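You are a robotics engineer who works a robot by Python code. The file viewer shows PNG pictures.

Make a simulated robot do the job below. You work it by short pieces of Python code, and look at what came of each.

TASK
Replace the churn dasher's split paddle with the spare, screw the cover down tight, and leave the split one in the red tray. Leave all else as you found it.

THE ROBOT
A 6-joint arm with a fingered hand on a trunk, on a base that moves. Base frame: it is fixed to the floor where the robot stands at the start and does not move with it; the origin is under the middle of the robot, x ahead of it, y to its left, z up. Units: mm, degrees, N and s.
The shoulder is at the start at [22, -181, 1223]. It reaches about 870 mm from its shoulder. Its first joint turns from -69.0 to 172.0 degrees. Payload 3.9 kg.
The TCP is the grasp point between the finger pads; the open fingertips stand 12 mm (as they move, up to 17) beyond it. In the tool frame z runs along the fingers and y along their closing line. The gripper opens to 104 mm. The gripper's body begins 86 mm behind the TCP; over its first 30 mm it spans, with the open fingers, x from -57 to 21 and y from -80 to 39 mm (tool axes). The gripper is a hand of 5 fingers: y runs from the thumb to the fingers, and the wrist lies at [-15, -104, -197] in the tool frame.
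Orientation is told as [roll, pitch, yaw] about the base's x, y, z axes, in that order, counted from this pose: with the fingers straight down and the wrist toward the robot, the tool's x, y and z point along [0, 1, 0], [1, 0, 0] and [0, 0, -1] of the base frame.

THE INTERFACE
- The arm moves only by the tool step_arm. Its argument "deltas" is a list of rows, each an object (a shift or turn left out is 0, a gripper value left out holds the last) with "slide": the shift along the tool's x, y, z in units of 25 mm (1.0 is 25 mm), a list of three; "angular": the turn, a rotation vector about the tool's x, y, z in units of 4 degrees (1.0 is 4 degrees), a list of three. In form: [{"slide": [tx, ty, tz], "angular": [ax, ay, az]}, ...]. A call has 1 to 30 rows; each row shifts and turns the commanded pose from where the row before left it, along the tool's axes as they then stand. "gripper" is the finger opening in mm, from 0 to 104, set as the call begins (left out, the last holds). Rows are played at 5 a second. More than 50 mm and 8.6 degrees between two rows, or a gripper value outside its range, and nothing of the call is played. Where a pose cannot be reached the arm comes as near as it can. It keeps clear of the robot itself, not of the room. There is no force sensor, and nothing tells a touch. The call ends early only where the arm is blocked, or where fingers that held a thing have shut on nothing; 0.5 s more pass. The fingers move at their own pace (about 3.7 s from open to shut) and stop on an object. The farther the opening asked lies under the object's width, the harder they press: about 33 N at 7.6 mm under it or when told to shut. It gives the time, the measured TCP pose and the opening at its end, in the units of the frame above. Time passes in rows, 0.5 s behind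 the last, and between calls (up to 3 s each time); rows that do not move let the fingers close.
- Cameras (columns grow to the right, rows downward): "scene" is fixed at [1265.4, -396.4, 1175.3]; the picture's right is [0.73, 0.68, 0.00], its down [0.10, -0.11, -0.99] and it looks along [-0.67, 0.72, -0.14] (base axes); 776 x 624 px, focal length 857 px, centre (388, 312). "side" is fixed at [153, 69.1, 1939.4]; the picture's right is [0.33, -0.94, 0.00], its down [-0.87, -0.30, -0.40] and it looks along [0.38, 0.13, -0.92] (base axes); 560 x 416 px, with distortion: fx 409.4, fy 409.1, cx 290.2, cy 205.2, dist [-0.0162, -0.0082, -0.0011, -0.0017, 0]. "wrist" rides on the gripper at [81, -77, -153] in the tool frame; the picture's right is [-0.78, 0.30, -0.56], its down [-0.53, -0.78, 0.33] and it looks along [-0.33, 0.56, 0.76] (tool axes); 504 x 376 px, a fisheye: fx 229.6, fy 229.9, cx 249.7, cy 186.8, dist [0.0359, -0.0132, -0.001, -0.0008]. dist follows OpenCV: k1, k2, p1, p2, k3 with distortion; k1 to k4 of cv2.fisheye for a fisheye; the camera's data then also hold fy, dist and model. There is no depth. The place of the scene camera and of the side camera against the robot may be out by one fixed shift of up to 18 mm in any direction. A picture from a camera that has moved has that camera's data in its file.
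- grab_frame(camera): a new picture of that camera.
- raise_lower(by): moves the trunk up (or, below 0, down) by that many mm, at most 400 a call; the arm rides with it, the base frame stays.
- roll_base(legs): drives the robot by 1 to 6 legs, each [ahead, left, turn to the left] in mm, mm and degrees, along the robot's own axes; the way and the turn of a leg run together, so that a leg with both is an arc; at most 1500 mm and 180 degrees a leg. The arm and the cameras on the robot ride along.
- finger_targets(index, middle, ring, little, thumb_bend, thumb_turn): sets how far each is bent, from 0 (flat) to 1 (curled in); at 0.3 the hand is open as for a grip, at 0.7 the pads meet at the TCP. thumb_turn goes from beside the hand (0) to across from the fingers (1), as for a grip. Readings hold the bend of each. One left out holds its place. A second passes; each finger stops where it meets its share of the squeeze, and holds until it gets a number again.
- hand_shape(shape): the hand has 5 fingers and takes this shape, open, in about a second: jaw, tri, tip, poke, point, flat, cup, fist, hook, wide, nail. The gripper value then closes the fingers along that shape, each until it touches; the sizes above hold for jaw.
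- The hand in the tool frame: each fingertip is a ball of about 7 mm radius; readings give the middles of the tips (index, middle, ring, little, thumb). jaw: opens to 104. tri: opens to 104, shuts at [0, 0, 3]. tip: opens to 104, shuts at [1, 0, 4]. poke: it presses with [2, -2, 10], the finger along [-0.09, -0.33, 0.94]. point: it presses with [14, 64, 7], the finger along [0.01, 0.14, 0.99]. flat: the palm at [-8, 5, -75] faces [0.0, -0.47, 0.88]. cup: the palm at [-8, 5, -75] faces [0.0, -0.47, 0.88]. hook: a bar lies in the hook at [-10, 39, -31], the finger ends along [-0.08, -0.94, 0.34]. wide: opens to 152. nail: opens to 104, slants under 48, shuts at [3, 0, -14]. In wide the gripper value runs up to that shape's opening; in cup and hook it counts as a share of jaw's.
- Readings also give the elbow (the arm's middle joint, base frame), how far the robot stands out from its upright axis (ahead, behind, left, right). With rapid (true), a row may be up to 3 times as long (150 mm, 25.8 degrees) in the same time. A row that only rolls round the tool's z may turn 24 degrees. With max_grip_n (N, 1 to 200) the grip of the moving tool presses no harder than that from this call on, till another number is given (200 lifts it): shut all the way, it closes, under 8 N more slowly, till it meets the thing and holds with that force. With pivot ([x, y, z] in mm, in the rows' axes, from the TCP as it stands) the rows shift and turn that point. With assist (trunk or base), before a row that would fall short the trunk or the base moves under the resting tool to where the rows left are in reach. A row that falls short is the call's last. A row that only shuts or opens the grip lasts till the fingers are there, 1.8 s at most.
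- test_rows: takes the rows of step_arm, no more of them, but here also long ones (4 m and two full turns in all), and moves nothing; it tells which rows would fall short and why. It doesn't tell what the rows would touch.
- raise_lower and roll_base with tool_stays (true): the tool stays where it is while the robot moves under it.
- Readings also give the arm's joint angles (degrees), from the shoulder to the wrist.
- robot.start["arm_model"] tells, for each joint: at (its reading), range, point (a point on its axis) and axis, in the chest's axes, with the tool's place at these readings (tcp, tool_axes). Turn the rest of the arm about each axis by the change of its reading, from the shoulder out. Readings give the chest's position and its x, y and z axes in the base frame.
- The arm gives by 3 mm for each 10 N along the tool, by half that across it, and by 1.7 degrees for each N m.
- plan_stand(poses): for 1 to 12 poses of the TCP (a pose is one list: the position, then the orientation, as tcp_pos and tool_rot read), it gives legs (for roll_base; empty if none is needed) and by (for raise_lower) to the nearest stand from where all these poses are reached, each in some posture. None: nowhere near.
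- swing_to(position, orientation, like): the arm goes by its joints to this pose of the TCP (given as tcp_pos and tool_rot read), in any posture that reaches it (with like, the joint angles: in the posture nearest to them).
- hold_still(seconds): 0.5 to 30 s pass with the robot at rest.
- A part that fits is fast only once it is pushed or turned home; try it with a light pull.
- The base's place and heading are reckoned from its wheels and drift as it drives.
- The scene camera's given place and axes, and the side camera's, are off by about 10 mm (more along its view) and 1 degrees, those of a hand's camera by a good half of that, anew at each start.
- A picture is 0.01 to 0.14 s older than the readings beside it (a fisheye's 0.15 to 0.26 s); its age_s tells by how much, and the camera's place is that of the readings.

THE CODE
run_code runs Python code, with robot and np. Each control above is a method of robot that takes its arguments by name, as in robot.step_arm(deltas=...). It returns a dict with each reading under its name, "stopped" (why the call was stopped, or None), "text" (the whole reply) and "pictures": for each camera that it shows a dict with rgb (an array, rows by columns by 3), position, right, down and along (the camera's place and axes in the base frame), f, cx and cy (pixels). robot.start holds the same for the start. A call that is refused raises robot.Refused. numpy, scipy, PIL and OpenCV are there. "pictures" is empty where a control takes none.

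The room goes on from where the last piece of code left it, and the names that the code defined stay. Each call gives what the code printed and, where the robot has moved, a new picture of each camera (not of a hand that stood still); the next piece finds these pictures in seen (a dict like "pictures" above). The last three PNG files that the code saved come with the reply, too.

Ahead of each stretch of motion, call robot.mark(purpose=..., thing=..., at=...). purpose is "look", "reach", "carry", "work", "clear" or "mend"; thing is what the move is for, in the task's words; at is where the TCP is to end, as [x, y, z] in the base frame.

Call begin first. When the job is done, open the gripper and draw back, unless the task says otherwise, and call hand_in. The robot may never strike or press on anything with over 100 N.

Request:
begin()

```text
The code runs in /workdir/runs/start0.
t: 0.0
tcp_pos: [478.1, -320.2, 1065.4]
tool_rot: [0.1, 0.2, -0.1]
finger_gap: 103.6
shape: jaw
bend: [0.3, 0.3, 0.3, 0.3, 0.3, 0.97]
fingertips: [[6.9, 58.6, 3.0], [-10.3, 58.5, 4.8], [-27.7, 58.2, -0.1], [-42.2, 57.1, -19.3], [-0.5, -58.4, 2.0]]
joint angles: [35.8, 30.5, 0.0, 124.7, 34.1, -115.7, 18.6]
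elbow: [203.5, -347.9, 1001.6]
trunk travel left (down, up): [-328.0, 129.0]
robot x, y, heading: [-1.9, -3.4, -0.2]
stands out: [554.0, 284.0, 284.0, 424.0]
chest position: [-16.1, -4.6, 1223.7]
chest axes: [[0.9989, 0.0001, -0.0466], [0.0, 1.0, 0.003], [0.0466, -0.0029, 0.9989]]
at 0 s; pictures: scene, wrist, side
```

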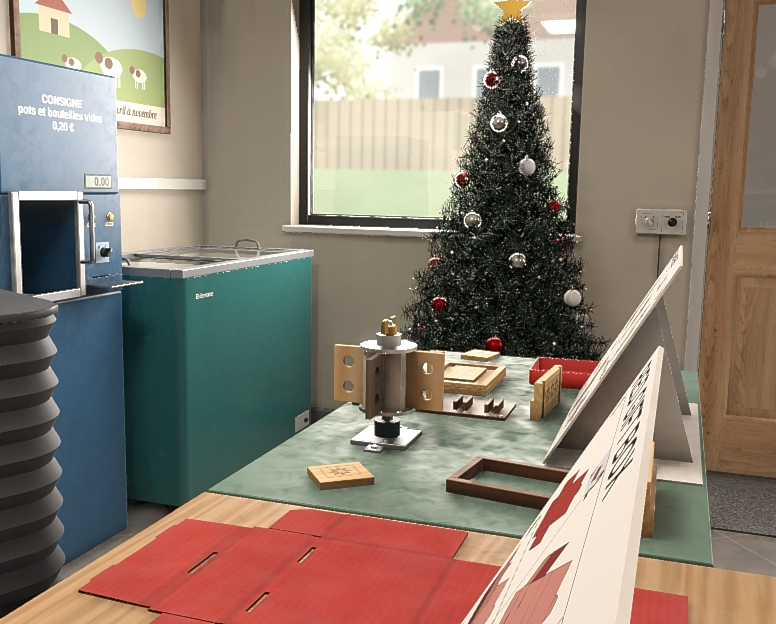

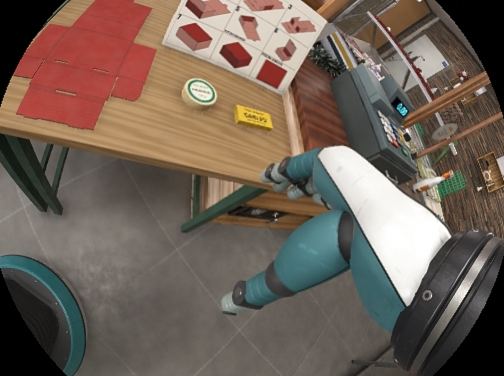

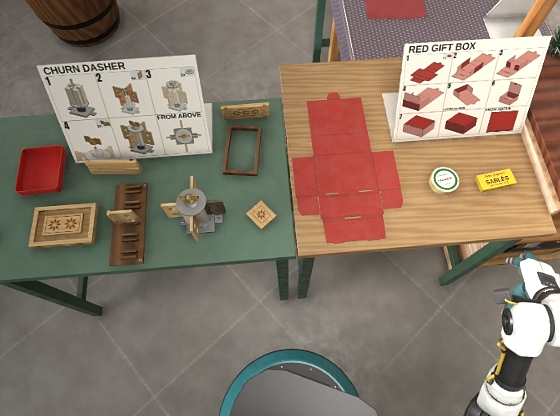

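```python
from PIL import Image
import cv2, json
print(robot.start.keys())
for k,v in robot.start['pictures'].items():
    print(k,{a:b for a,b in v.items() if a!='rgb'})
print(robot.start['arm_model'])
def crop(p,box,s,name):
    im=Image.fromarray(np.asarray(p['rgb']).astype(np.uint8)).crop(box)
    im=im.resize((int(im.width*s),int(im.height*s)),Image.LANCZOS); im.save(name)
P=robot.start['pictures']
crop(P['scene'],(300,300,620,500),4,'a.png')
crop(P['side'],(0,130,290,290),5,'b.png')
crop(P['side'],(30,45,230,175),6,'c.png')
```

```text
dict_keys(['stopped', 'text', 't', 'tcp_pos', 'tool_rot', 'finger_gap', 'shape', 'bend', 'fingertips', 'joint angles', 'elbow', 'trunk travel left (down, up)', 'robot x, y, heading', 'stands out', 'chest position', 'chest axes', 'pictures', 'arm_model'])
scene {'position': array([1265.4, -396.4, 1175.3]), 'right': array([0.7326, 0.6806, 0.    ]), 'down': array([ 0.0982, -0.1057, -0.9895]), 'along': array([-0.6735,  0.7249, -0.1443]), 'f': 857.2, 'cx': 388.0, 'cy': 312.0, 'age_s': 0.11}
wrist {'position': array([ 403.2, -239.4, 1217.4]), 'right': array([ 0.2966, -0.7776,  0.5543]), 'down': array([-0.7773, -0.5338, -0.333 ]), 'along': array([ 0.5548, -0.3322, -0.7628]), 'f': 229.6, 'cx': 249.7, 'cy': 186.8, 'fy': 229.9, 'dist': array([ 0.0359, -0.0132, -0.001 , -0.0008]), 'model': 'fisheye', 'age_s': 0.171}
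side {'position': array([ 153. ,   69.1, 1939.4]), 'right': array([ 0.3289, -0.9444,  0.    ]), 'down': array([-0.8657, -0.3015, -0.3996]), 'along': array([ 0.3774,  0.1314, -0.9167]), 'f': 409.4, 'cx': 290.2, 'cy': 205.2, 'fy': 409.1, 'dist': array([-0.0162, -0.0082, -0.0011, -0.0017,  0.    ]), 'model': 'radial', 'age_s': 0.06}
{'at': [35.76, 30.47, 0.0, 124.68, 34.08, -115.75, 18.58], 'range': [[-66.0, 170.0], [-23.0, 147.0], [0.0, 0.0], [2.0, 144.0], [-164.0, 164.0], [-115.0, 115.0], [-172.0, 172.0]], 'point': [[38.5, -108.0, 1.3], [38.5, -177.7, 1.6], [88.6, -228.2, -67.7], [229.7, -346.2, -211.8], [292.7, -330.4, -133.8], [386.1, -328.9, 60.0], [421.2, -329.1, 17.7]], 'axis': [[-0.0001, -1.0, 0.0029], [-0.8108, -0.0016, -0.5853], [0.0, 0.0, 0.0], [-0.2969, -0.8606, 0.4137], [0.3798, 0.2911, 0.8781], [0.245, -0.947, 0.2079], [0.6385, -0.0037, -0.7696]], 'slides': [False, False, False, False, False, False, False], 'tcp': [499.6, -314.8, -132.2], 'tool_axes': [[0.0003, 1.0, -0.0047], [0.9989, 0.0, 0.0468], [0.0468, -0.0047, -0.9989]]}
at 0 s; pictures: a.png, b.png, c.png
```

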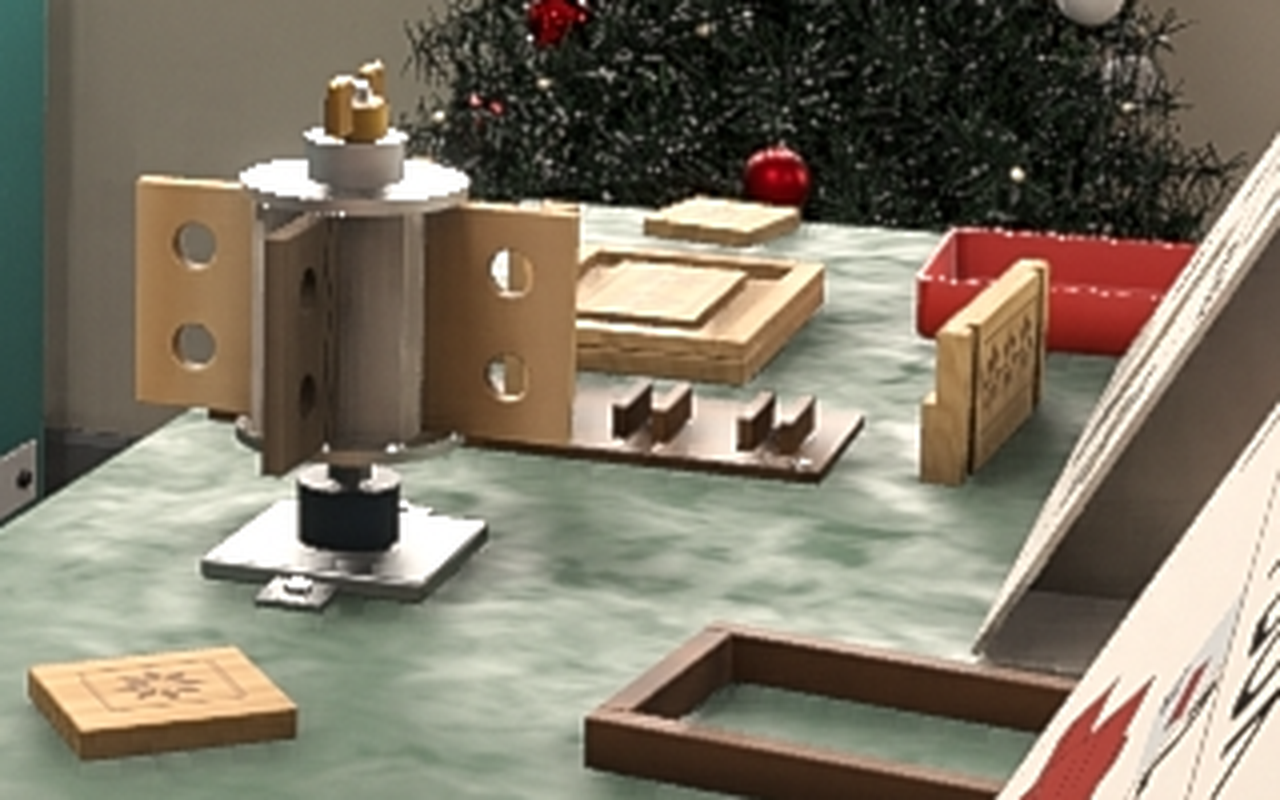

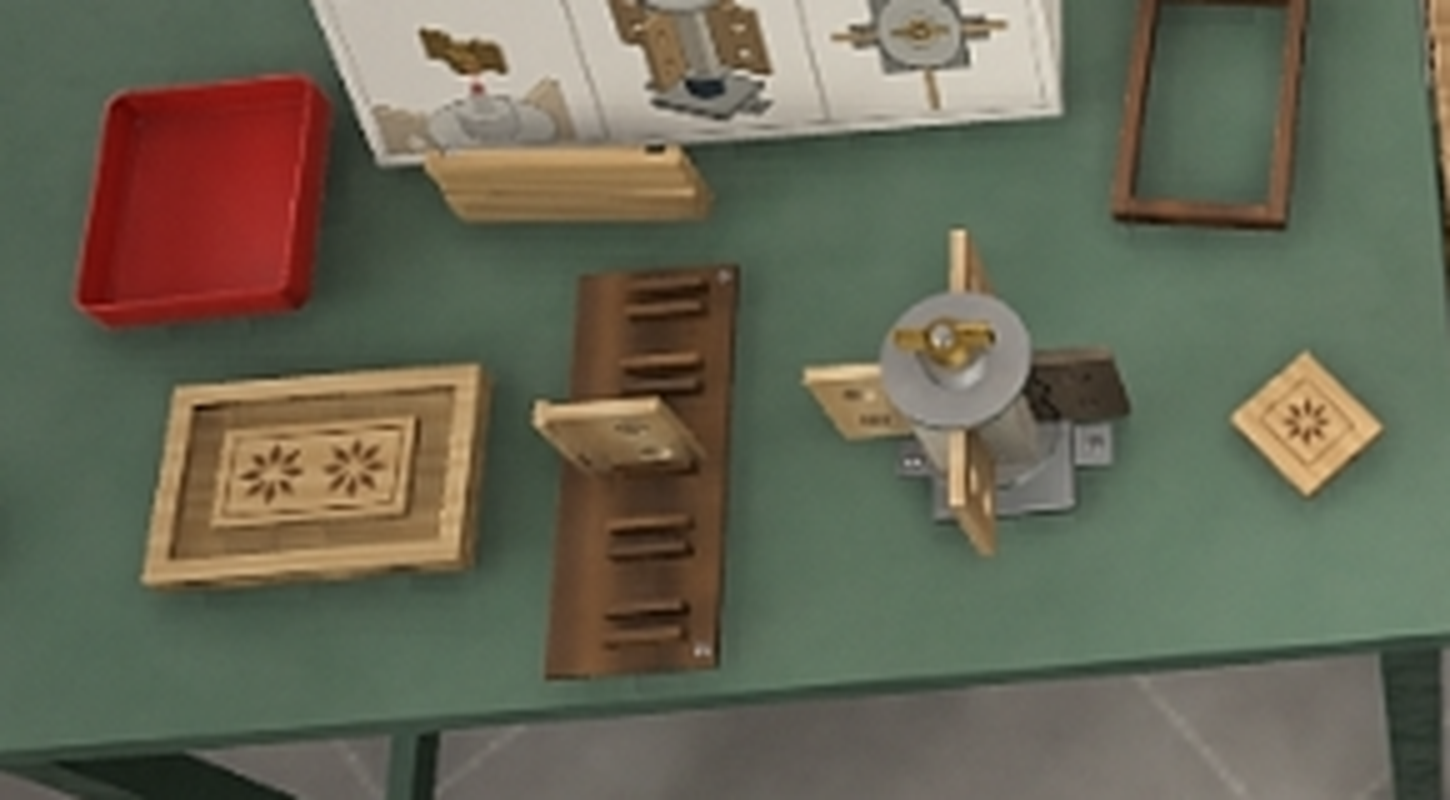

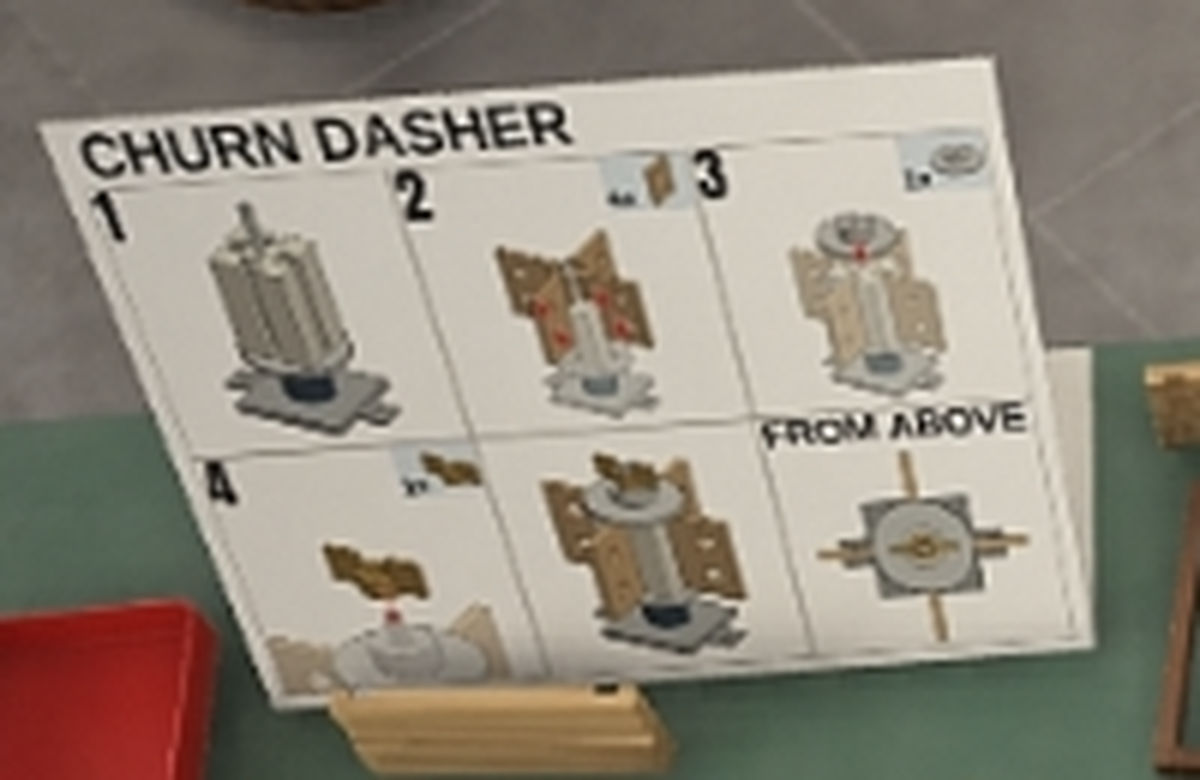

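```python
def avg(cam,n=8):
    fr=[robot.grab_frame(camera=cam) for i in range(n)]
    ps=[f['pictures'][cam] for f in fr]
    p=dict(ps[-1]); p['rgb']=np.mean([q['rgb'].astype(float) for q in ps],0)
    return p
S0=avg('scene',10); D0=avg('side',10)
def crop(p,box,s,name,grid=10,gam=1.0,pts=None):
    from PIL import ImageDraw
    a=np.clip(np.asarray(p['rgb']).astype(float),0,255)
    a=255*(a/255)**gam
    im=Image.fromarray(a.astype(np.uint8)).crop(box)
    im=im.resize((int(im.width*s),int(im.height*s)),Image.BICUBIC)
    d=ImageDraw.Draw(im)
    if grid:
        for x in range((box[0]//grid+1)*grid,box[2],grid):
            X=(x-box[0]+.5)*s; d.line([X,0,X,8],fill=(255,255,0)); d.text((X-8,9),str(x),fill=(255,255,0))
            for y in range((box[1]//grid+1)*grid,box[3],grid):
                Y=(y-box[1]+.5)*s; d.ellipse([X-1,Y-1,X+1,Y+1],fill=(0,255,255))
        for y in range((box[1]//grid+1)*grid,box[3],grid):
            Y=(y-box[1]+.5)*s; d.line([0,Y,8,Y],fill=(255,255,0)); d.text((10,Y-5),str(y),fill=(255,255,0))
    if pts is not None:
        for q in pts:
            X=(q[0]-box[0]+.5)*s;Y=(q[1]-box[1]+.5)*s
            d.ellipse([X-1.5,Y-1.5,X+1.5,Y+1.5],fill=(255,0,255))
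    im.save(name)
def Kof(p): return np.array([[p['f'],0,p['cx']],[0,p.get('fy',p['f']),p['cy']],[0,0,1.]])
def Rof(p): return np.array([p['right'],p['down'],p['along']],float)
def ray(p,uv):
    uv=np.array(uv,float).reshape(1,1,2)
    m=p.get('model')
    if m=='fisheye': n=cv2.fisheye.undistortPoints(uv,Kof(p),np.array(p['dist'],float))[0,0]
    elif m=='radial': n=cv2.undistortPoints(uv,Kof(p),np.array(p['dist'],float))[0,0]
    else: n=(uv[0,0]-[p['cx'],p['cy']])/p['f']
    d=Rof(p).T@np.array([n[0],n[1],1]); return np.array(p['position'],float),d/np.linalg.norm(d)
def proj(p,X):
    X=np.array(X,float).reshape(-1,3); c=(X-p['position'])@Rof(p).T
    m=p.get('model')
    if m=='fisheye':
        r=np.hypot(c[:,0],c[:,1]); th=np.arctan2(r,c[:,2]); k=p['dist']
        td=th*(1+k[0]*th**2+k[1]*th**4+k[2]*th**6+k[3]*th**8)
        return np.c_[p['cx']+p['f']*td*c[:,0]/r,p['cy']+p['fy']*td*c[:,1]/r]
    d=np.array(p['dist'],float) if m=='radial' else np.zeros(5)
    return cv2.projectPoints(c,np.zeros(3),np.zeros(3),Kof(p),d)[0][:,0]
def tri(*obs):
    A=np.zeros((3,3));b=np.zeros(3);rs=[]
    for p,uv in obs:
        o,d=ray(p,uv);M=np.eye(3)-np.outer(d,d);A+=M;b+=M@o;rs.append((o,M))
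    X=np.linalg.solve(A,b); return X.round(1),[round(float(np.linalg.norm(M@(X-o))),1) for o,M in rs]
def onz(p,uv,z):
    o,d=ray(p,uv); return (o+d*(z-o[2])/d[2]).round(1)
crop(S0,(325,305,465,460),7,'a.png')
crop(D0,(150,165,240,250),12,'b.png')
crop(D0,(95,175,160,272),11,'c.png')
print(robot.grab_frame(camera='side')['t'])
```

```text
Traceback (most recent call last):
  File "code2", line 55, in <module>
    print(robot.grab_frame(camera='side')['t'])
          ~~~~~~~~~~~~~~~~~~~~~~~~~~~~~~~^^^^^
KeyError: 't'
at 0 s; pictures: a.png, b.png, c.png
```

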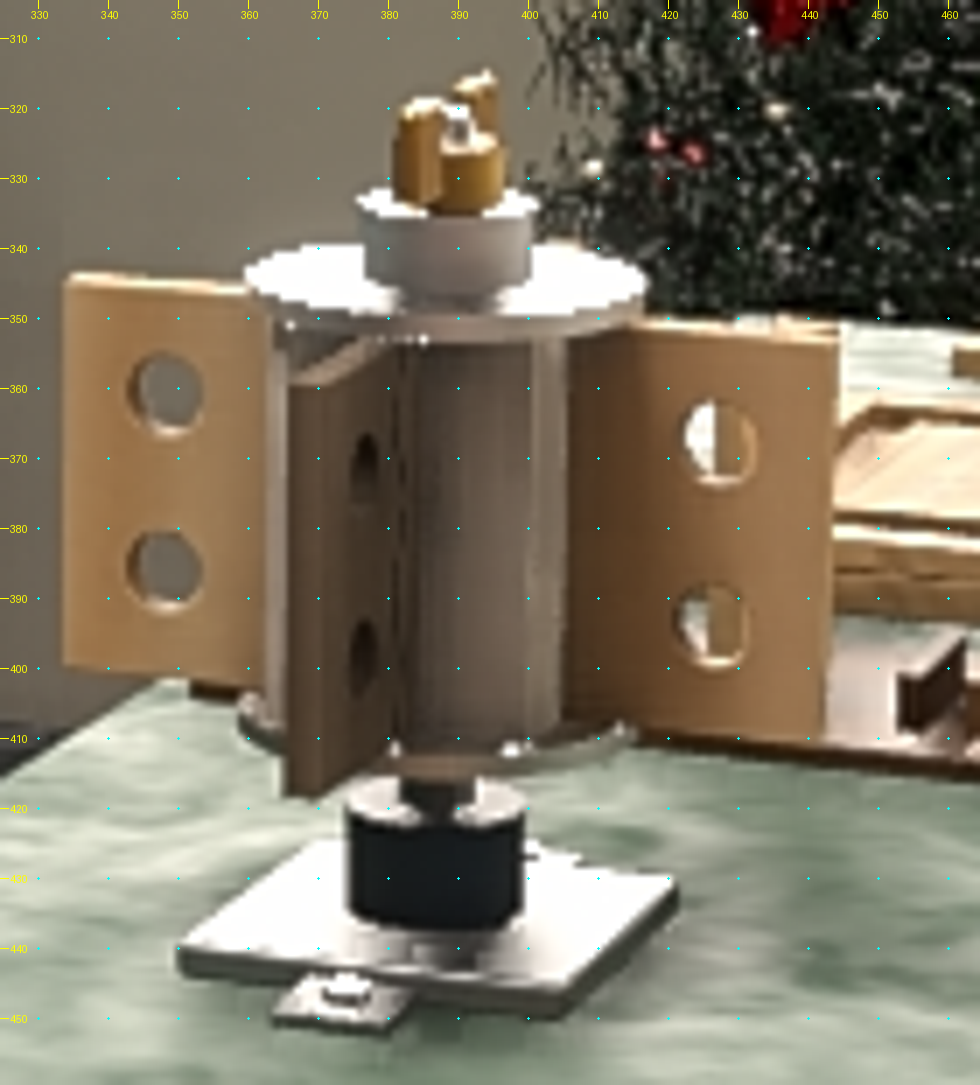

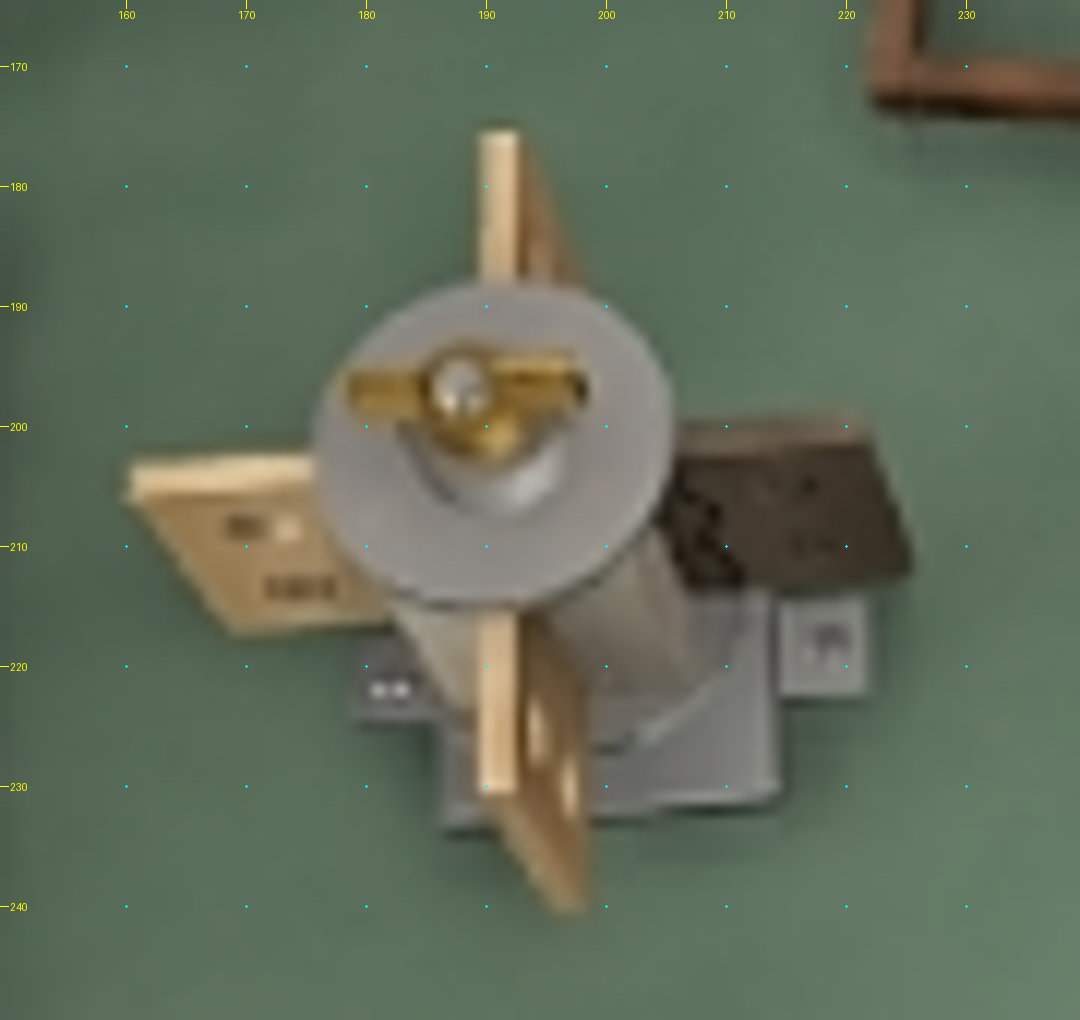

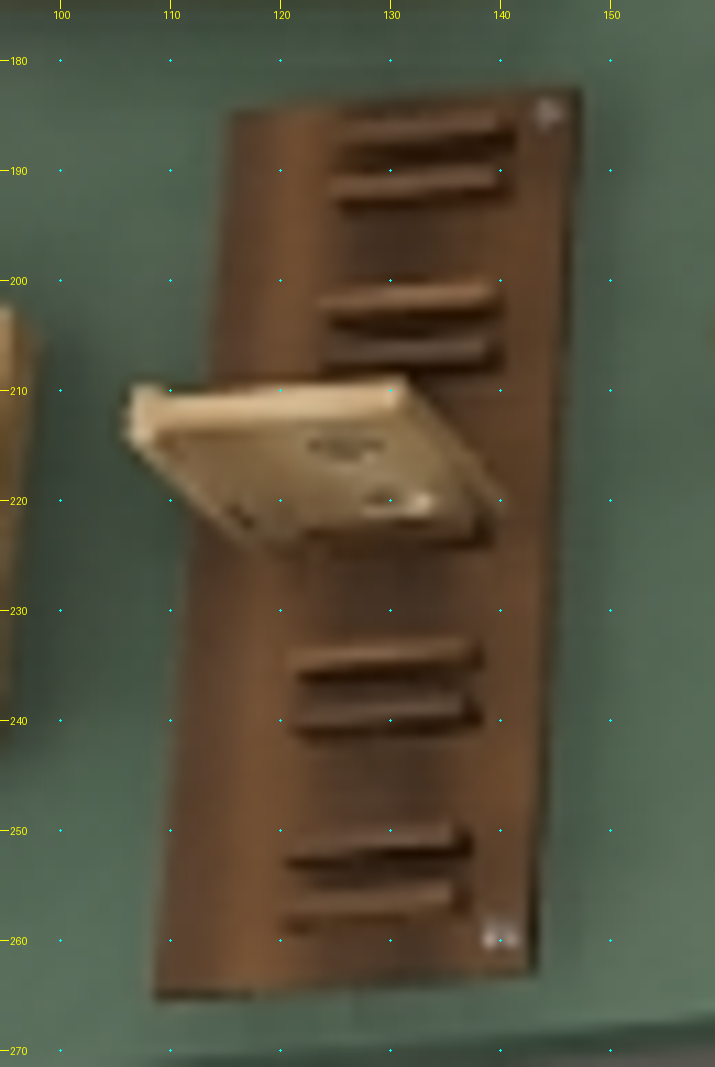

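```python
pairs={'studtop':((389.8,320.5),(187.8,196.3)),
'cover':((388,344.5),(190.5,201)),
'farpad_top':((443.5,352.5),(191,175.7)),
'nearpad_top':((334.5,344.3),(191,230.3)),
'nearpad_bot':((334,399),(197,240.5)),
'splittop':((368.3,359),(221.7,200)),
'splitbot':((365,418.3),(225.7,212.3)),
'base_nr':((350,440.3),(214.3,230.5)),
'bolt':((374,445.5),(218.5,217.5)),
'stamp_r':((320,484.3),(276.5,215)),
'stamp_n':((307,466.5),(261.3,229)),
'stamp_f':((374,476.5),(261,200)),
'stamp_l':((358.5,461.5),(246,214)),
'rack_fr':((505,417.5),(147.3,182.5)),
'rack_fl':((516,403.5),(115.3,184.7)),
'frame_nr':((446.3,479.3),(257.3,173)),
'frame_nl':((479,456),(222.5,171)),
}
for k,(a,b) in pairs.items(): print(k,tri((S0,a),(D0,b)))
crop(D0,(0,90,300,300),4.5,'b.png',grid=20)
crop(S0,(200,300,720,570),2.7,'a.png',grid=20)
crop(D0,(40,60,220,170),8,'c.png',grid=0)
```

```text
studtop (array([478.2, 456.7, 995.1]), [1.7, 1.7])
cover (array([477.9, 456. , 962.7]), [3.7, 3.7])
farpad_top (array([549. , 489.1, 956.2]), [3.5, 3.5])
nearpad_top (array([405.8, 422.6, 958. ]), [3.2, 3.2])
nearpad_bot (array([404.4, 422.9, 879.1]), [3.8, 3.8])
splittop (array([510.2, 382.7, 957.1]), [2.7, 2.7])
splitbot (array([506.8, 381.4, 878.6]), [4.1, 4.1])
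base_nr (array([458.2, 402.7, 834.6]), [4.9, 4.9])
bolt (array([499.1, 407.2, 834.8]), [4.8, 4.8])
stamp_r (array([561.8, 251.1, 836.4]), [4.2, 4.2])
stamp_n (array([507.1, 278.2, 838.1]), [2.9, 2.9])
stamp_f (array([591.1, 310.5, 837.7]), [4.1, 4.1])
stamp_l (array([536.5, 337.3, 836.7]), [2.5, 2.5])
rack_fr (array([534.6, 657.7, 830. ]), [4.5, 4.5])
rack_fl (array([495.4, 745.4, 829.2]), [5.5, 5.5])
frame_nr (array([668.4, 351.5, 842.7]), [4.8, 4.8])
frame_nl (array([640. , 453.3, 841. ]), [5.7, 5.7])
at 0 s; pictures: b.png, a.png, c.png
```

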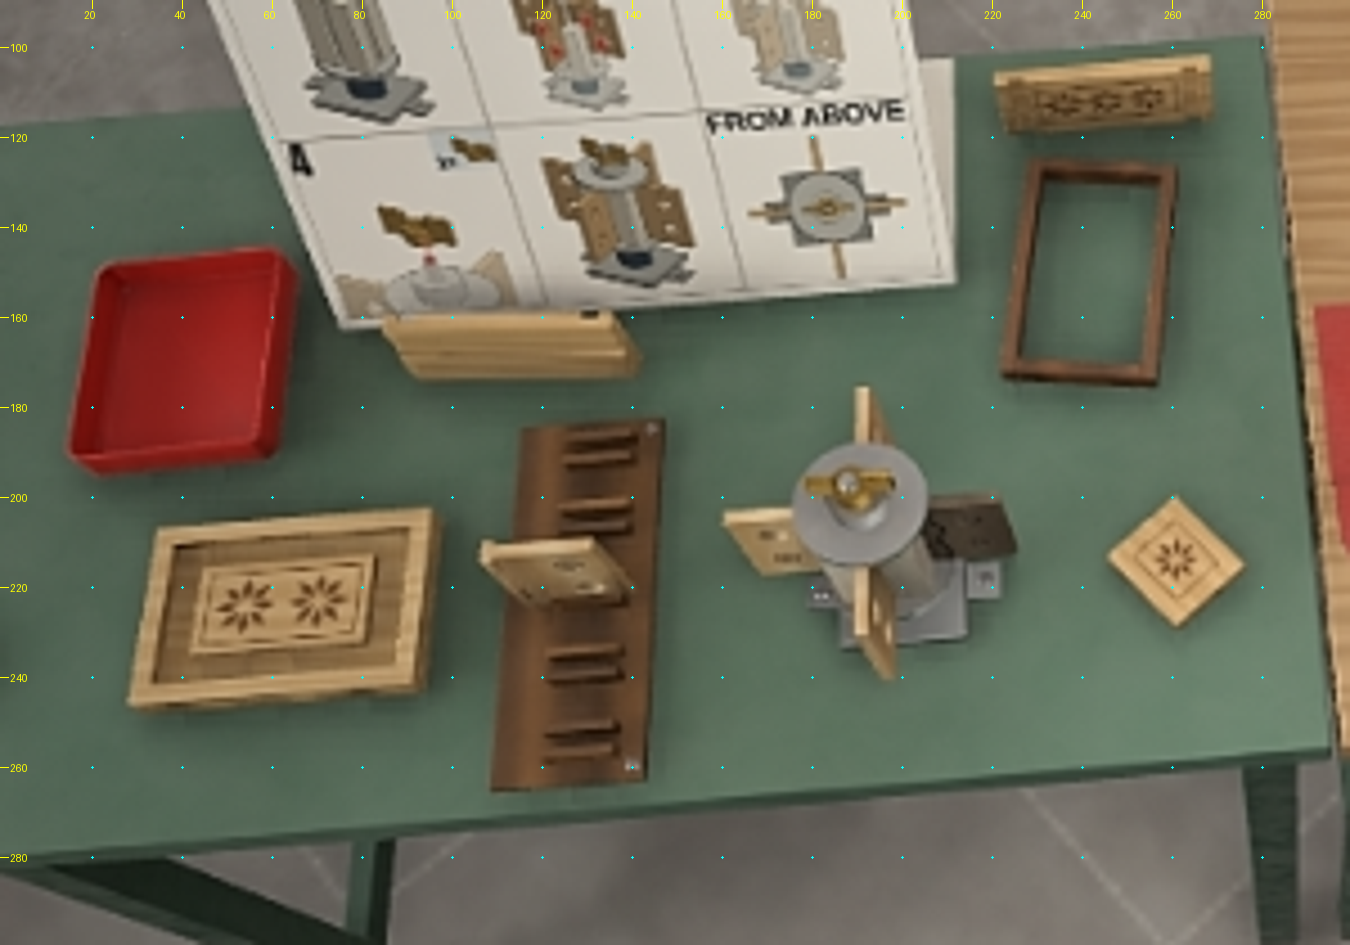

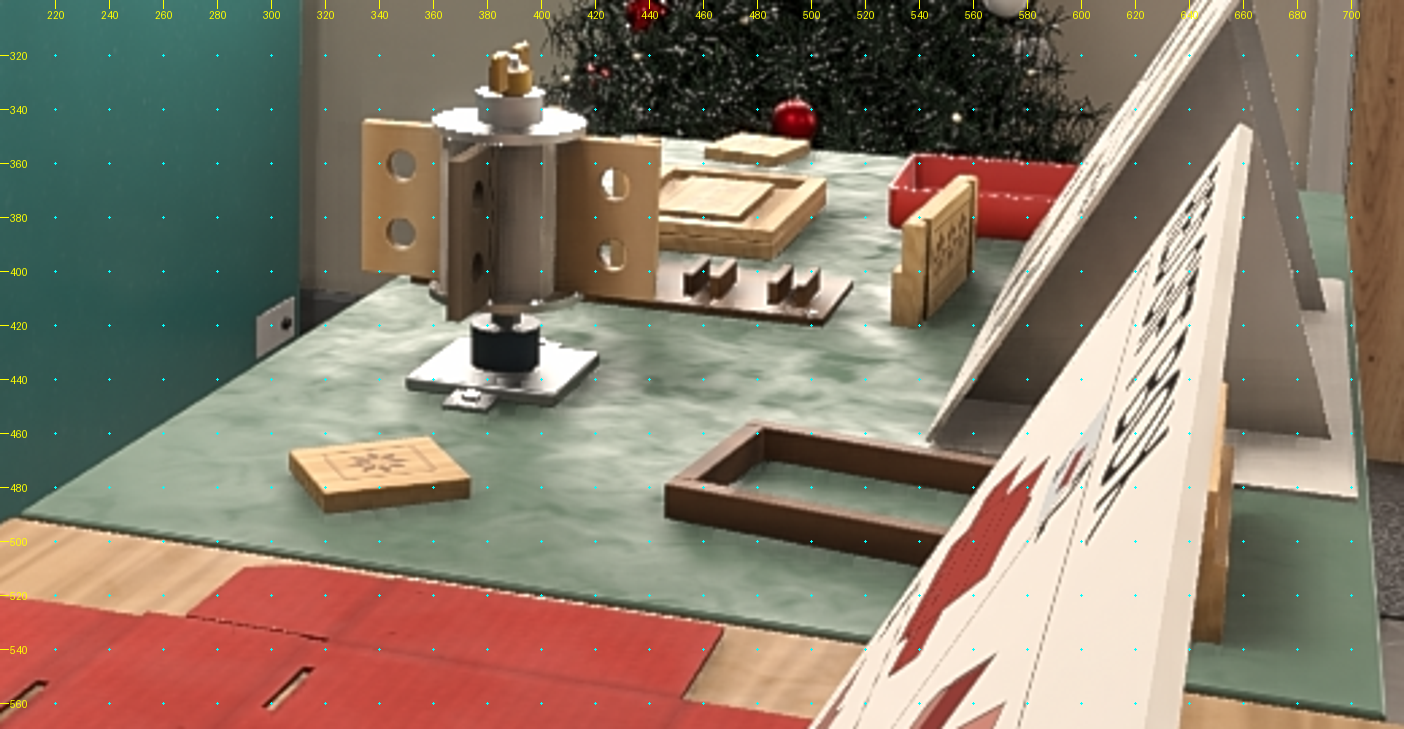

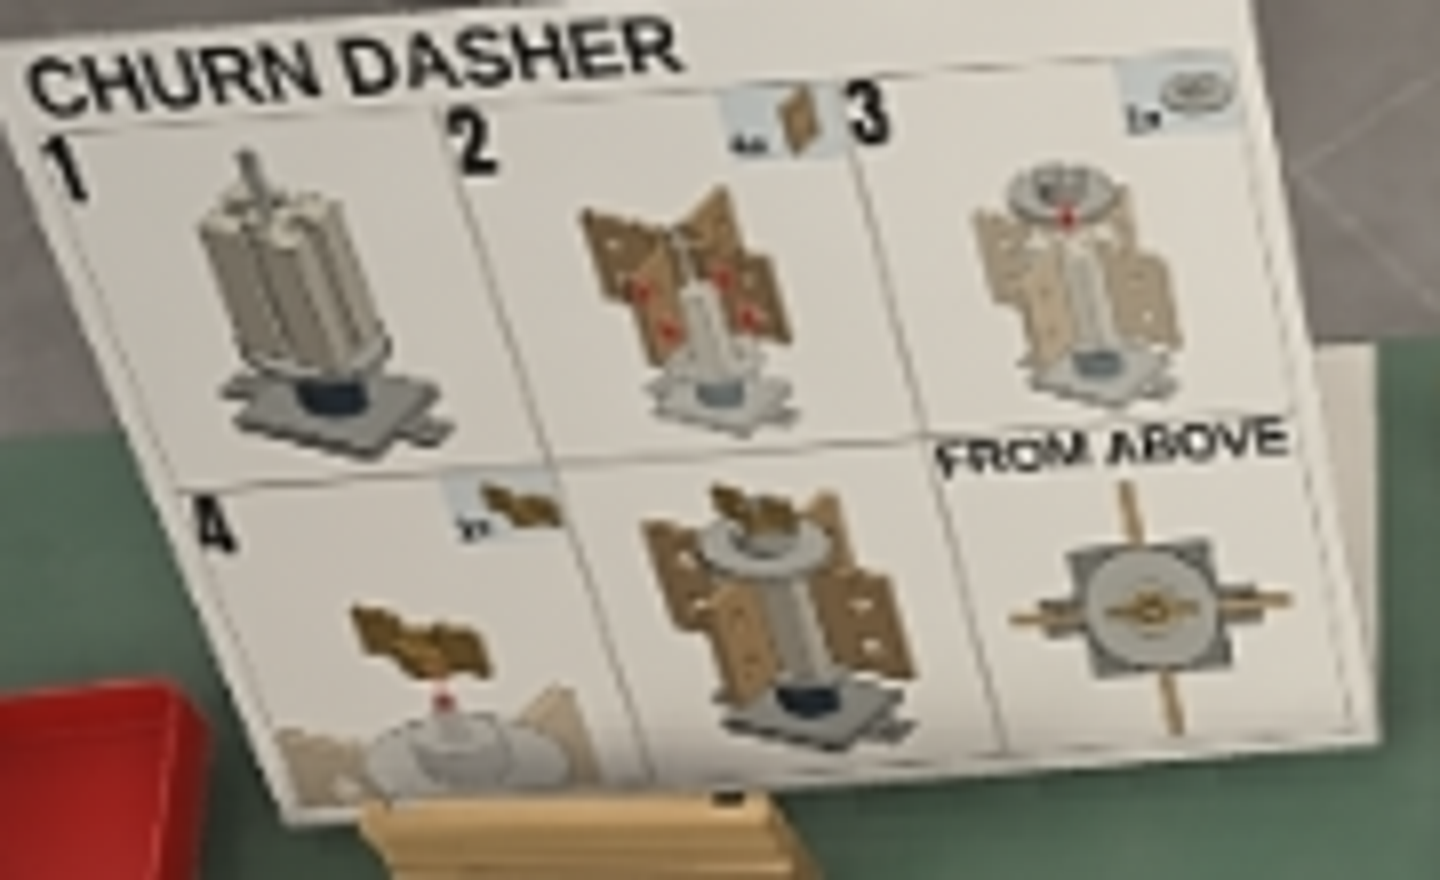

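```python
from scipy.spatial.transform import Rotation as Rot
from scipy.optimize import least_squares
for k,uv,z in [('edgeR',(295,256),825),('edgeL',(0,279),825),('tray c',(39,168),860),('tray fl',(22,148),860),('tray fr',(62,145),860),('tray nr',(57,188),860),('tray nl',(15,191),860),('spare root',(106.5,212),908),('spare tip',(131.3,210.3),908),('signL',(75,163),825),('signR',(212,152),825),('legR',(285,298),0),('legL',(99,314),0),('leg2',(302,296),0),('wood edge',(298,255),830),('wood edge2',(556,235),830)]:
    print(k,onz(D0,uv,z))
print('signtop',tri((S0,(682,247)),(D0,(195.5,54.5))))
AM=robot.start['arm_model']
q0=np.array(AM['at']);rng=np.array(AM['range']);PT=np.array(AM['point']);AX=np.array(AM['axis']);T0=np.array(AM['tcp']);R0=np.array(AM['tool_axes']).T
def fk(q):
    R=np.eye(3);t=np.zeros(3);pts=[]
    for i in range(7):
        pts.append(R@PT[i]+t)
        if i==2: continue
        Ri=Rot.from_rotvec(AX[i]/np.linalg.norm(AX[i])*np.radians(q[i]-q0[i])).as_matrix()
        t=R@(PT[i]-Ri@PT[i])+t;R=R@Ri
    return R@T0+t,R@R0,pts
RD=np.array([[0,1,0],[1,0,0],[0,0,-1.]]).T
def Rtool(rpy): return Rot.from_euler('xyz',rpy,degrees=True).as_matrix()@RD
def rpyof(R): return Rot.from_matrix(R@RD.T).as_euler('xyz',degrees=True)
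st=robot.start
Rc=np.array(st['chest axes']).T;pc=np.array(st['chest position'])
p,R,pts=fk(np.array(st['joint angles']));print(Rc@p+pc,rpyof(Rc@R),Rc@pts[3]+pc)
print(robot.plan_stand(poses=[[478,456,990,0,0,24],[478,456,990,0,0,114],[478,456,990,0,0,-40],[480,1000,900,0,0,60]]))
```

```text
edgeR [468.6 164.6 825. ]
edgeL [135.3 914.8 825. ]
tray c [463.8 977.3 860. ]
tray fl [ 506.9 1067.   860. ]
tray fr [557.  954.8 860. ]
tray nr [423.7 889.1 860. ]
tray nl [ 374.  1001.8  860. ]
spare root [393.1 684.1 908. ]
spare tip [420.1 622.3 908. ]
signL [526.5 909.4 825. ]
signR [703.4 521.3 825. ]
legR [492.9 213.1   0. ]
legL [ 137.4 1003.8    0. ]
leg2 [528.1 140.5   0. ]
wood edge [472.7 157.2 830. ]
wood edge2 [ 773.6 -530.7  830. ]
signtop (array([ 831.7,  572.9, 1103.3]), [3.5, 3.5])
[ 476.99345827 -318.9808152  1067.95034802] [-0.09796498 -0.11031098 -0.00031843] [ 203.58458029 -350.31219302 1000.59037792]
{'stopped': None, 'text': 'legs: [[75.0, 375.0, 0.0], [0.0, 0.0, 60.0]]\nby: -300.0', 'legs': [[75.0, 375.0, 0.0], [0.0, 0.0, 60.0]], 'by': -300.0, 'pictures': {}}
at 0 s; pictures: scene, wrist, side
```

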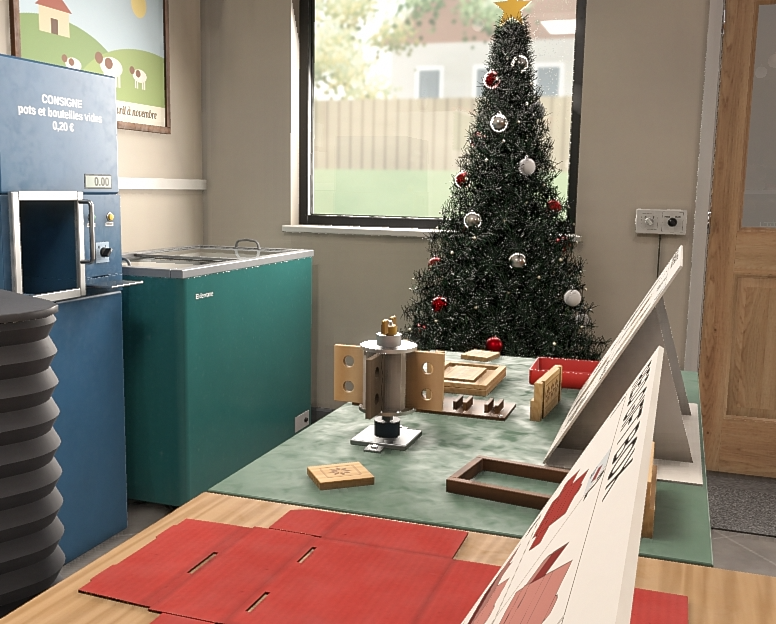

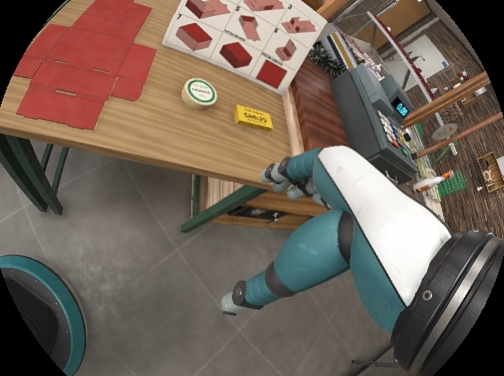

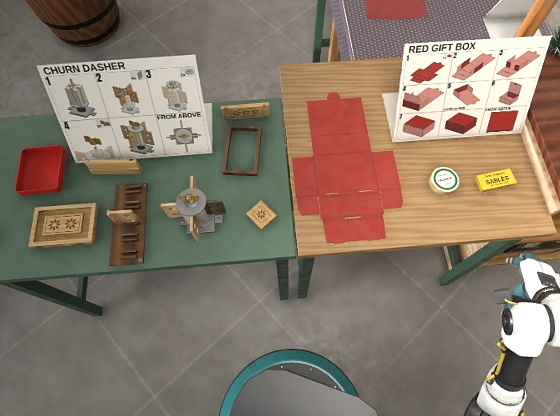

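```python
idx=[0,1,3,4,5,6]
def ik(pos,R,pc,Rc,qi):
    pt=Rc.T@(np.array(pos,float)-pc);Rt=Rc.T@R
    def f(x):
        q=np.zeros(7);q[idx]=x;p,Rr,_=fk(q)
        return np.r_[p-pt,300*Rot.from_matrix(Rr@Rt.T).as_rotvec()]
    x0=np.clip(np.array(qi,float)[idx],rng[idx,0]+.1,rng[idx,1]-.1)
    r=least_squares(f,x0,bounds=(rng[idx,0],rng[idx,1]),max_nfev=30,xtol=1e-4,ftol=1e-4)
    q=np.zeros(7);q[idx]=r.x;return q,np.linalg.norm(r.fun)
# fast version
AXn=AX/np.maximum(np.linalg.norm(AX,axis=1,keepdims=True),1e-9)
def rod(a,t):
    K=np.array([[0,-a[2],a[1]],[a[2],0,-a[0]],[-a[1],a[0],0]]);return np.eye(3)+np.sin(t)*K+(1-np.cos(t))*K@K
def fk2(q):
    R=np.eye(3);t=np.zeros(3);pts=[];ax=[]
    for i in idx:
        pts.append(R@PT[i]+t);ax.append(R@AXn[i])
        Ri=rod(AXn[i],np.radians(q[i]-q0[i]));t=R@(PT[i]-Ri@PT[i])+t;R=R@Ri
    return R@T0+t,R@R0,np.array(pts),np.array(ax)
def ik(pos,R,pc,Rc,qi):
    pt=Rc.T@(np.array(pos,float)-pc);Rt=Rc.T@R;q=np.array(qi,float)
    for it in range(25):
        p,Rr,pts,ax=fk2(q)
        e=np.r_[pt-p,300*cv2.Rodrigues(Rt@Rr.T)[0].ravel()]
        if np.linalg.norm(e)<0.2: break
        J=np.r_[np.cross(ax,p-pts).T,300*ax.T]
        dq=np.degrees(np.linalg.solve(J.T@J+20*np.eye(6),J.T@e));m=np.abs(dq).max()
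        if m>20:dq*=20/m
        q[idx]=np.clip(q[idx]+dq,rng[idx,0],rng[idx,1])
    return q,np.linalg.norm(e)
def yawrange(pos,pc,Rc,y0=30):
    q,e=ik(pos,Rtool([0,0,y0]),pc,Rc,q0)
    if e>1: return None
    out=[]
    for s in(-1,1):
        qq=q.copy();y=y0
        while abs(y-y0)<200:
            q2,e=ik(pos,Rtool([0,0,y+5*s]),pc,Rc,qq)
            if e>1 or np.abs(q2-qq).max()>25:break
            qq=q2;y+=5*s
        out.append(y)
    return tuple(out)
import time;t=time.time()
for dz in(0,100):
  for z in(990,840):
    print('dz',dz,'z',z)
    for x in(350,400,450,500,550,600,650):
        print(x,[yawrange([x,y,z],pc+[0,0,dz],Rc) for y in(-400,-300,-200,-100,0,100,200)])
print(time.time()-t)
```

```text
dz 0 z 990
350 [None, None, None, None, None, None, None]
400 [None, None, None, None, None, None, None]
450 [(25, 85), (-55, 85), None, None, None, None, None]
500 [(-75, 75), (-75, 75), (-80, 60), (25, 35), None, None, None]
550 [(-95, 70), (-85, 70), (-85, 65), (10, 60), None, None, None]
600 [(-125, 70), (-105, 85), (-95, 80), (-5, 85), None, None, None]
650 [(-95, 45), (-100, 65), (-100, 80), (-85, 90), (30, 85), None, None]
dz 0 z 840
350 [None, (-100, 110), (-15, 100), None, None, None, None]
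400 [(-100, 105), (-100, 100), (-25, 95), None, None, None, None]
450 [(-110, 95), (-105, 95), (-105, 90), (25, 85), None, None, None]
500 [(-125, 100), (-110, 95), (-110, 95), (15, 95), None, None, None]
550 [(-135, 80), (-145, 110), (-125, 110), (0, 135), None, None, None]
600 [(-110, 55), (-115, 80), (-110, 95), (-30, 100), None, None, None]
650 [(-80, 30), (-85, 55), (-85, 70), (-70, 75), (15, 70), None, None]
dz 100 z 990
350 [None, None, (-10, 95), None, None, None, None]
400 [None, (-90, 100), (-20, 90), None, None, None, None]
450 [(-95, 90), (-95, 90), (-40, 85), (30, 65), None, None, None]
500 [(-105, 85), (-100, 90), (-100, 85), (20, 80), None, None, None]
550 [(-145, 90), (-110, 90), (-105, 90), (5, 95), None, None, None]
600 [(-115, 60), (-120, 85), (-120, 105), (-15, 110), None, None, None]
650 [(-90, 40), (-95, 60), (-90, 75), (-80, 80), (20, 80), None, None]
dz 100 z 840
350 [(-125, 115), (-120, 115), (-40, 110), (30, 100), None, None, None]
400 [(-135, 115), (-125, 110), (-125, 110), (20, 105), None, None, None]
450 [(-170, 120), (-135, 115), (-130, 115), (10, 120), None, None, None]
500 [(-140, 80), (-155, 115), (-160, 145), (-5, 145), None, None, None]
550 [(-115, 55), (-120, 85), (-115, 100), (-35, 110), None, None, None]
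600 [(-85, 35), (-90, 60), (-90, 75), (-75, 80), (15, 75), None, None]
650 [None, (-65, 30), (-60, 45), (-45, 50), (-25, 45), None, None]
4.541601657867432
at 0 s; pictures: none, as the robot has not moved
```

```python
for k,uv in [('blue',(127,530)),('blue2',(62,565)),('freezer',(185,505)),('freezer2',(310,432))]: print(k,onz(S0,uv,0))
A=np.array([478,456.]);U=np.array([np.cos(np.radians(24.3)),np.sin(np.radians(24.3))]);V=np.array([-U[1],U[0]])
def R2(a): a=np.radians(a);return np.array([[np.cos(a),-np.sin(a)],[np.sin(a),np.cos(a)]])
for h,d in[(24,(540,-340)),(18,(545,-330)),(14,(550,-330)),(14,(570,-320))]:
    B=A-R2(h)@np.array(d);print('h',h,'base',B,'edge dist',-(B-A)@U-127)
    loc=lambda P:R2(-h)@(np.array(P)-B)
    for nm,P_,z in[('nut',A,990),('pad',A-55*V,1040),('spare',(412,640),890),('spare',(412,640),1040),('park',A-60*U-120*V,835),('park2',A+70*U-100*V,835)]:
        print(' ',nm,loc(P_).round(),yawrange([*loc(P_),z],pc+[0,0,110],Rc,y0=25-h))
```

```text
blue [-1321.8  1060.4     0. ]
blue2 [-1221.    774.9     0. ]
freezer [-1375.6  1332.3     0. ]
freezer2 [-1753.3  2297.2     0. ]
h 24 base [-153.60500577  546.96766834] edge dist 411.21237011092785
  nut [ 540. -340.] (-114, 96)
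  pad [ 540. -395.] (-109, 81)
  spare [ 555. -145.] (-119, 116)
  spare [ 555. -145.] (-24, 81)
  park [ 481. -460.] (-139, 66)
  park2 [ 611. -440.] (-69, 11)
h 18 base [-142.30140952  601.43438844] edge dist 378.496398063028
  nut [ 545. -330.] (-118, 97)
  pad [ 551. -385.] (-113, 87)
  spare [ 539. -135.] (-128, 127)
  spare [ 539. -135.] (-13, 77)
  park [ 499. -456.] (-128, 57)
  park2 [ 626. -422.] (-58, 7)
h 14 base [-135.496875    643.14054709] edge dist 355.13203987505256
  nut [ 550. -330.] (-119, 101)
  pad [ 560. -384.] (-119, 91)
  spare [ 530. -135.] (-49, 136)
  spare [ 530. -135.] (-9, 76)
  park [ 512. -459.] (-119, 51)
  park2 [ 637. -416.] None
h 14 base [-152.48357057  628.59915192] edge dist 376.5977627848868
  nut [ 570. -320.] (-139, 101)
  pad [ 580. -374.] (-134, 86)
  spare [ 550. -125.] (-119, 121)
  spare [ 550. -125.] (-9, 81)
  park [ 532. -449.] (-109, 46)
  park2 [ 657. -406.] None
at 0 s; pictures: none, as the robot has not moved
```

```python
robot.mark(purpose='reach',thing='wing nut of the churn dasher',at=[440,445,1175])
r=robot.raise_lower(by=110);print(r['text'])
r=robot.roll_base(legs=[[-20,596,20]]);print(r['text'])
```

```text
t: 1.9
tcp_pos: [478.4, -320.7, 1172.6]
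tool_rot: [0.1, 0.3, -0.1]
finger_gap: 103.6
shape: jaw
bend: [0.3, 0.3, 0.3, 0.3, 0.3, 0.97]
fingertips: [[6.9, 58.6, 3.0], [-10.3, 58.5, 4.8], [-27.7, 58.2, -0.1], [-42.2, 57.1, -19.3], [-0.5, -58.4, 2.0]]
joint angles: [34.4, 27.9, 0.0, 121.8, 31.1, -115.3, 15.8]
elbow: [201.4, -337.3, 1110.7]
trunk travel left (down, up): [-438.0, 19.0]
robot x, y, heading: [-1.9, -3.4, -0.2]
stands out: [553.0, 284.0, 284.0, 410.0]
chest position: [-29.5, -3.9, 1335.1]
chest axes: [[1.0, 0.0, -0.0024], [0.0, 1.0, 0.003], [0.0024, -0.003, 1.0]]
t: 5.9
tcp_pos: [439.8, 443.4, 1174.1]
tool_rot: [0.0, 0.1, 20.1]
finger_gap: 103.6
shape: jaw
bend: [0.3, 0.3, 0.3, 0.3, 0.3, 0.97]
fingertips: [[6.9, 58.6, 3.0], [-10.3, 58.5, 4.8], [-27.7, 58.2, -0.1], [-42.2, 57.1, -19.3], [-0.5, -58.4, 2.0]]
joint angles: [34.7, 27.7, 0.0, 121.8, 31.0, -115.6, 15.7]
elbow: [187.7, 332.9, 1108.6]
trunk travel left (down, up): [-437.0, 20.0]
robot x, y, heading: [-116.6, 584.7, 19.9]
stands out: [554.0, 287.0, 289.0, 408.0]
chest position: [-143.8, 566.1, 1335.1]
chest axes: [[0.9391, 0.3435, -0.0025], [-0.3435, 0.9391, 0.0024], [0.0032, -0.0014, 1.0]]
at 6 s; pictures: scene, wrist, side
```

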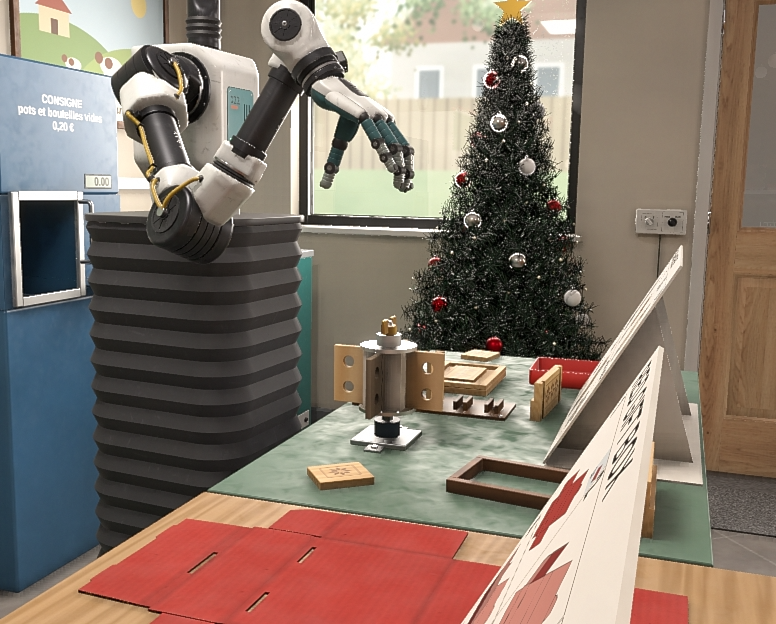

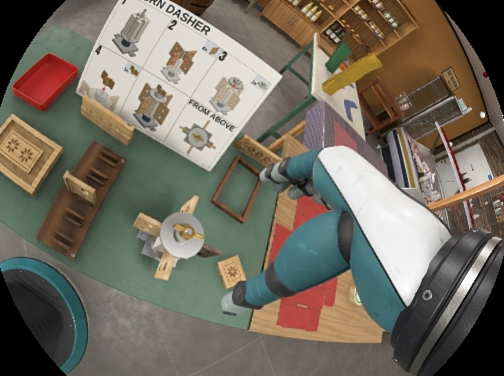

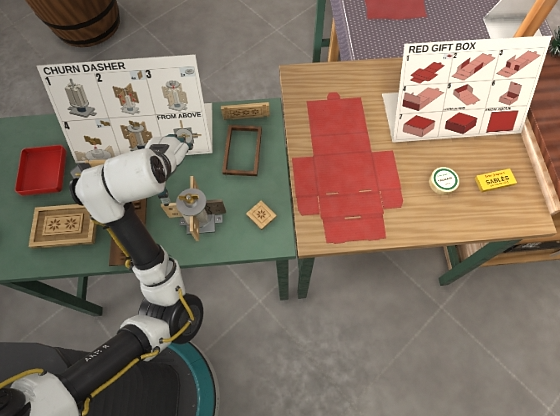

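```python
last=r
def tips(r):
    return np.array(r['tcp_pos'])+np.array(r['fingertips'])@Rtool(r['tool_rot']).T
SN={}
def snap(name,n=6):
    SN[name]=dict(r=last,S=avg('scene',n),W=avg('wrist',n),D=avg('side',n));return SN[name]
s=snap('s1')
crop(s['S'],(290,90,440,210),7,'a.png',pts=proj(s['S'],tips(last)))
crop(s['W'],(120,140,340,330),6,'b.png',pts=np.r_[proj(s['W'],tips(last)),proj(s['W'],[[478,456.7,995],[549,489,956],[405.8,422.6,958],[510,382.7,957]])])
crop(s['W'],(0,0,290,270),5,'c.png',grid=0)
print({k:v for k,v in s['S'].items() if k!='rgb'})
```

```text
{'position': array([1265.4, -396.3, 1175.3]), 'right': array([0.7326, 0.6806, 0.    ]), 'down': array([ 0.0982, -0.1057, -0.9895]), 'along': array([-0.6735,  0.7249, -0.1443]), 'f': 857.2, 'cx': 388.0, 'cy': 312.0, 'age_s': 0.09}
at 6 s; pictures: a.png, b.png, c.png
```

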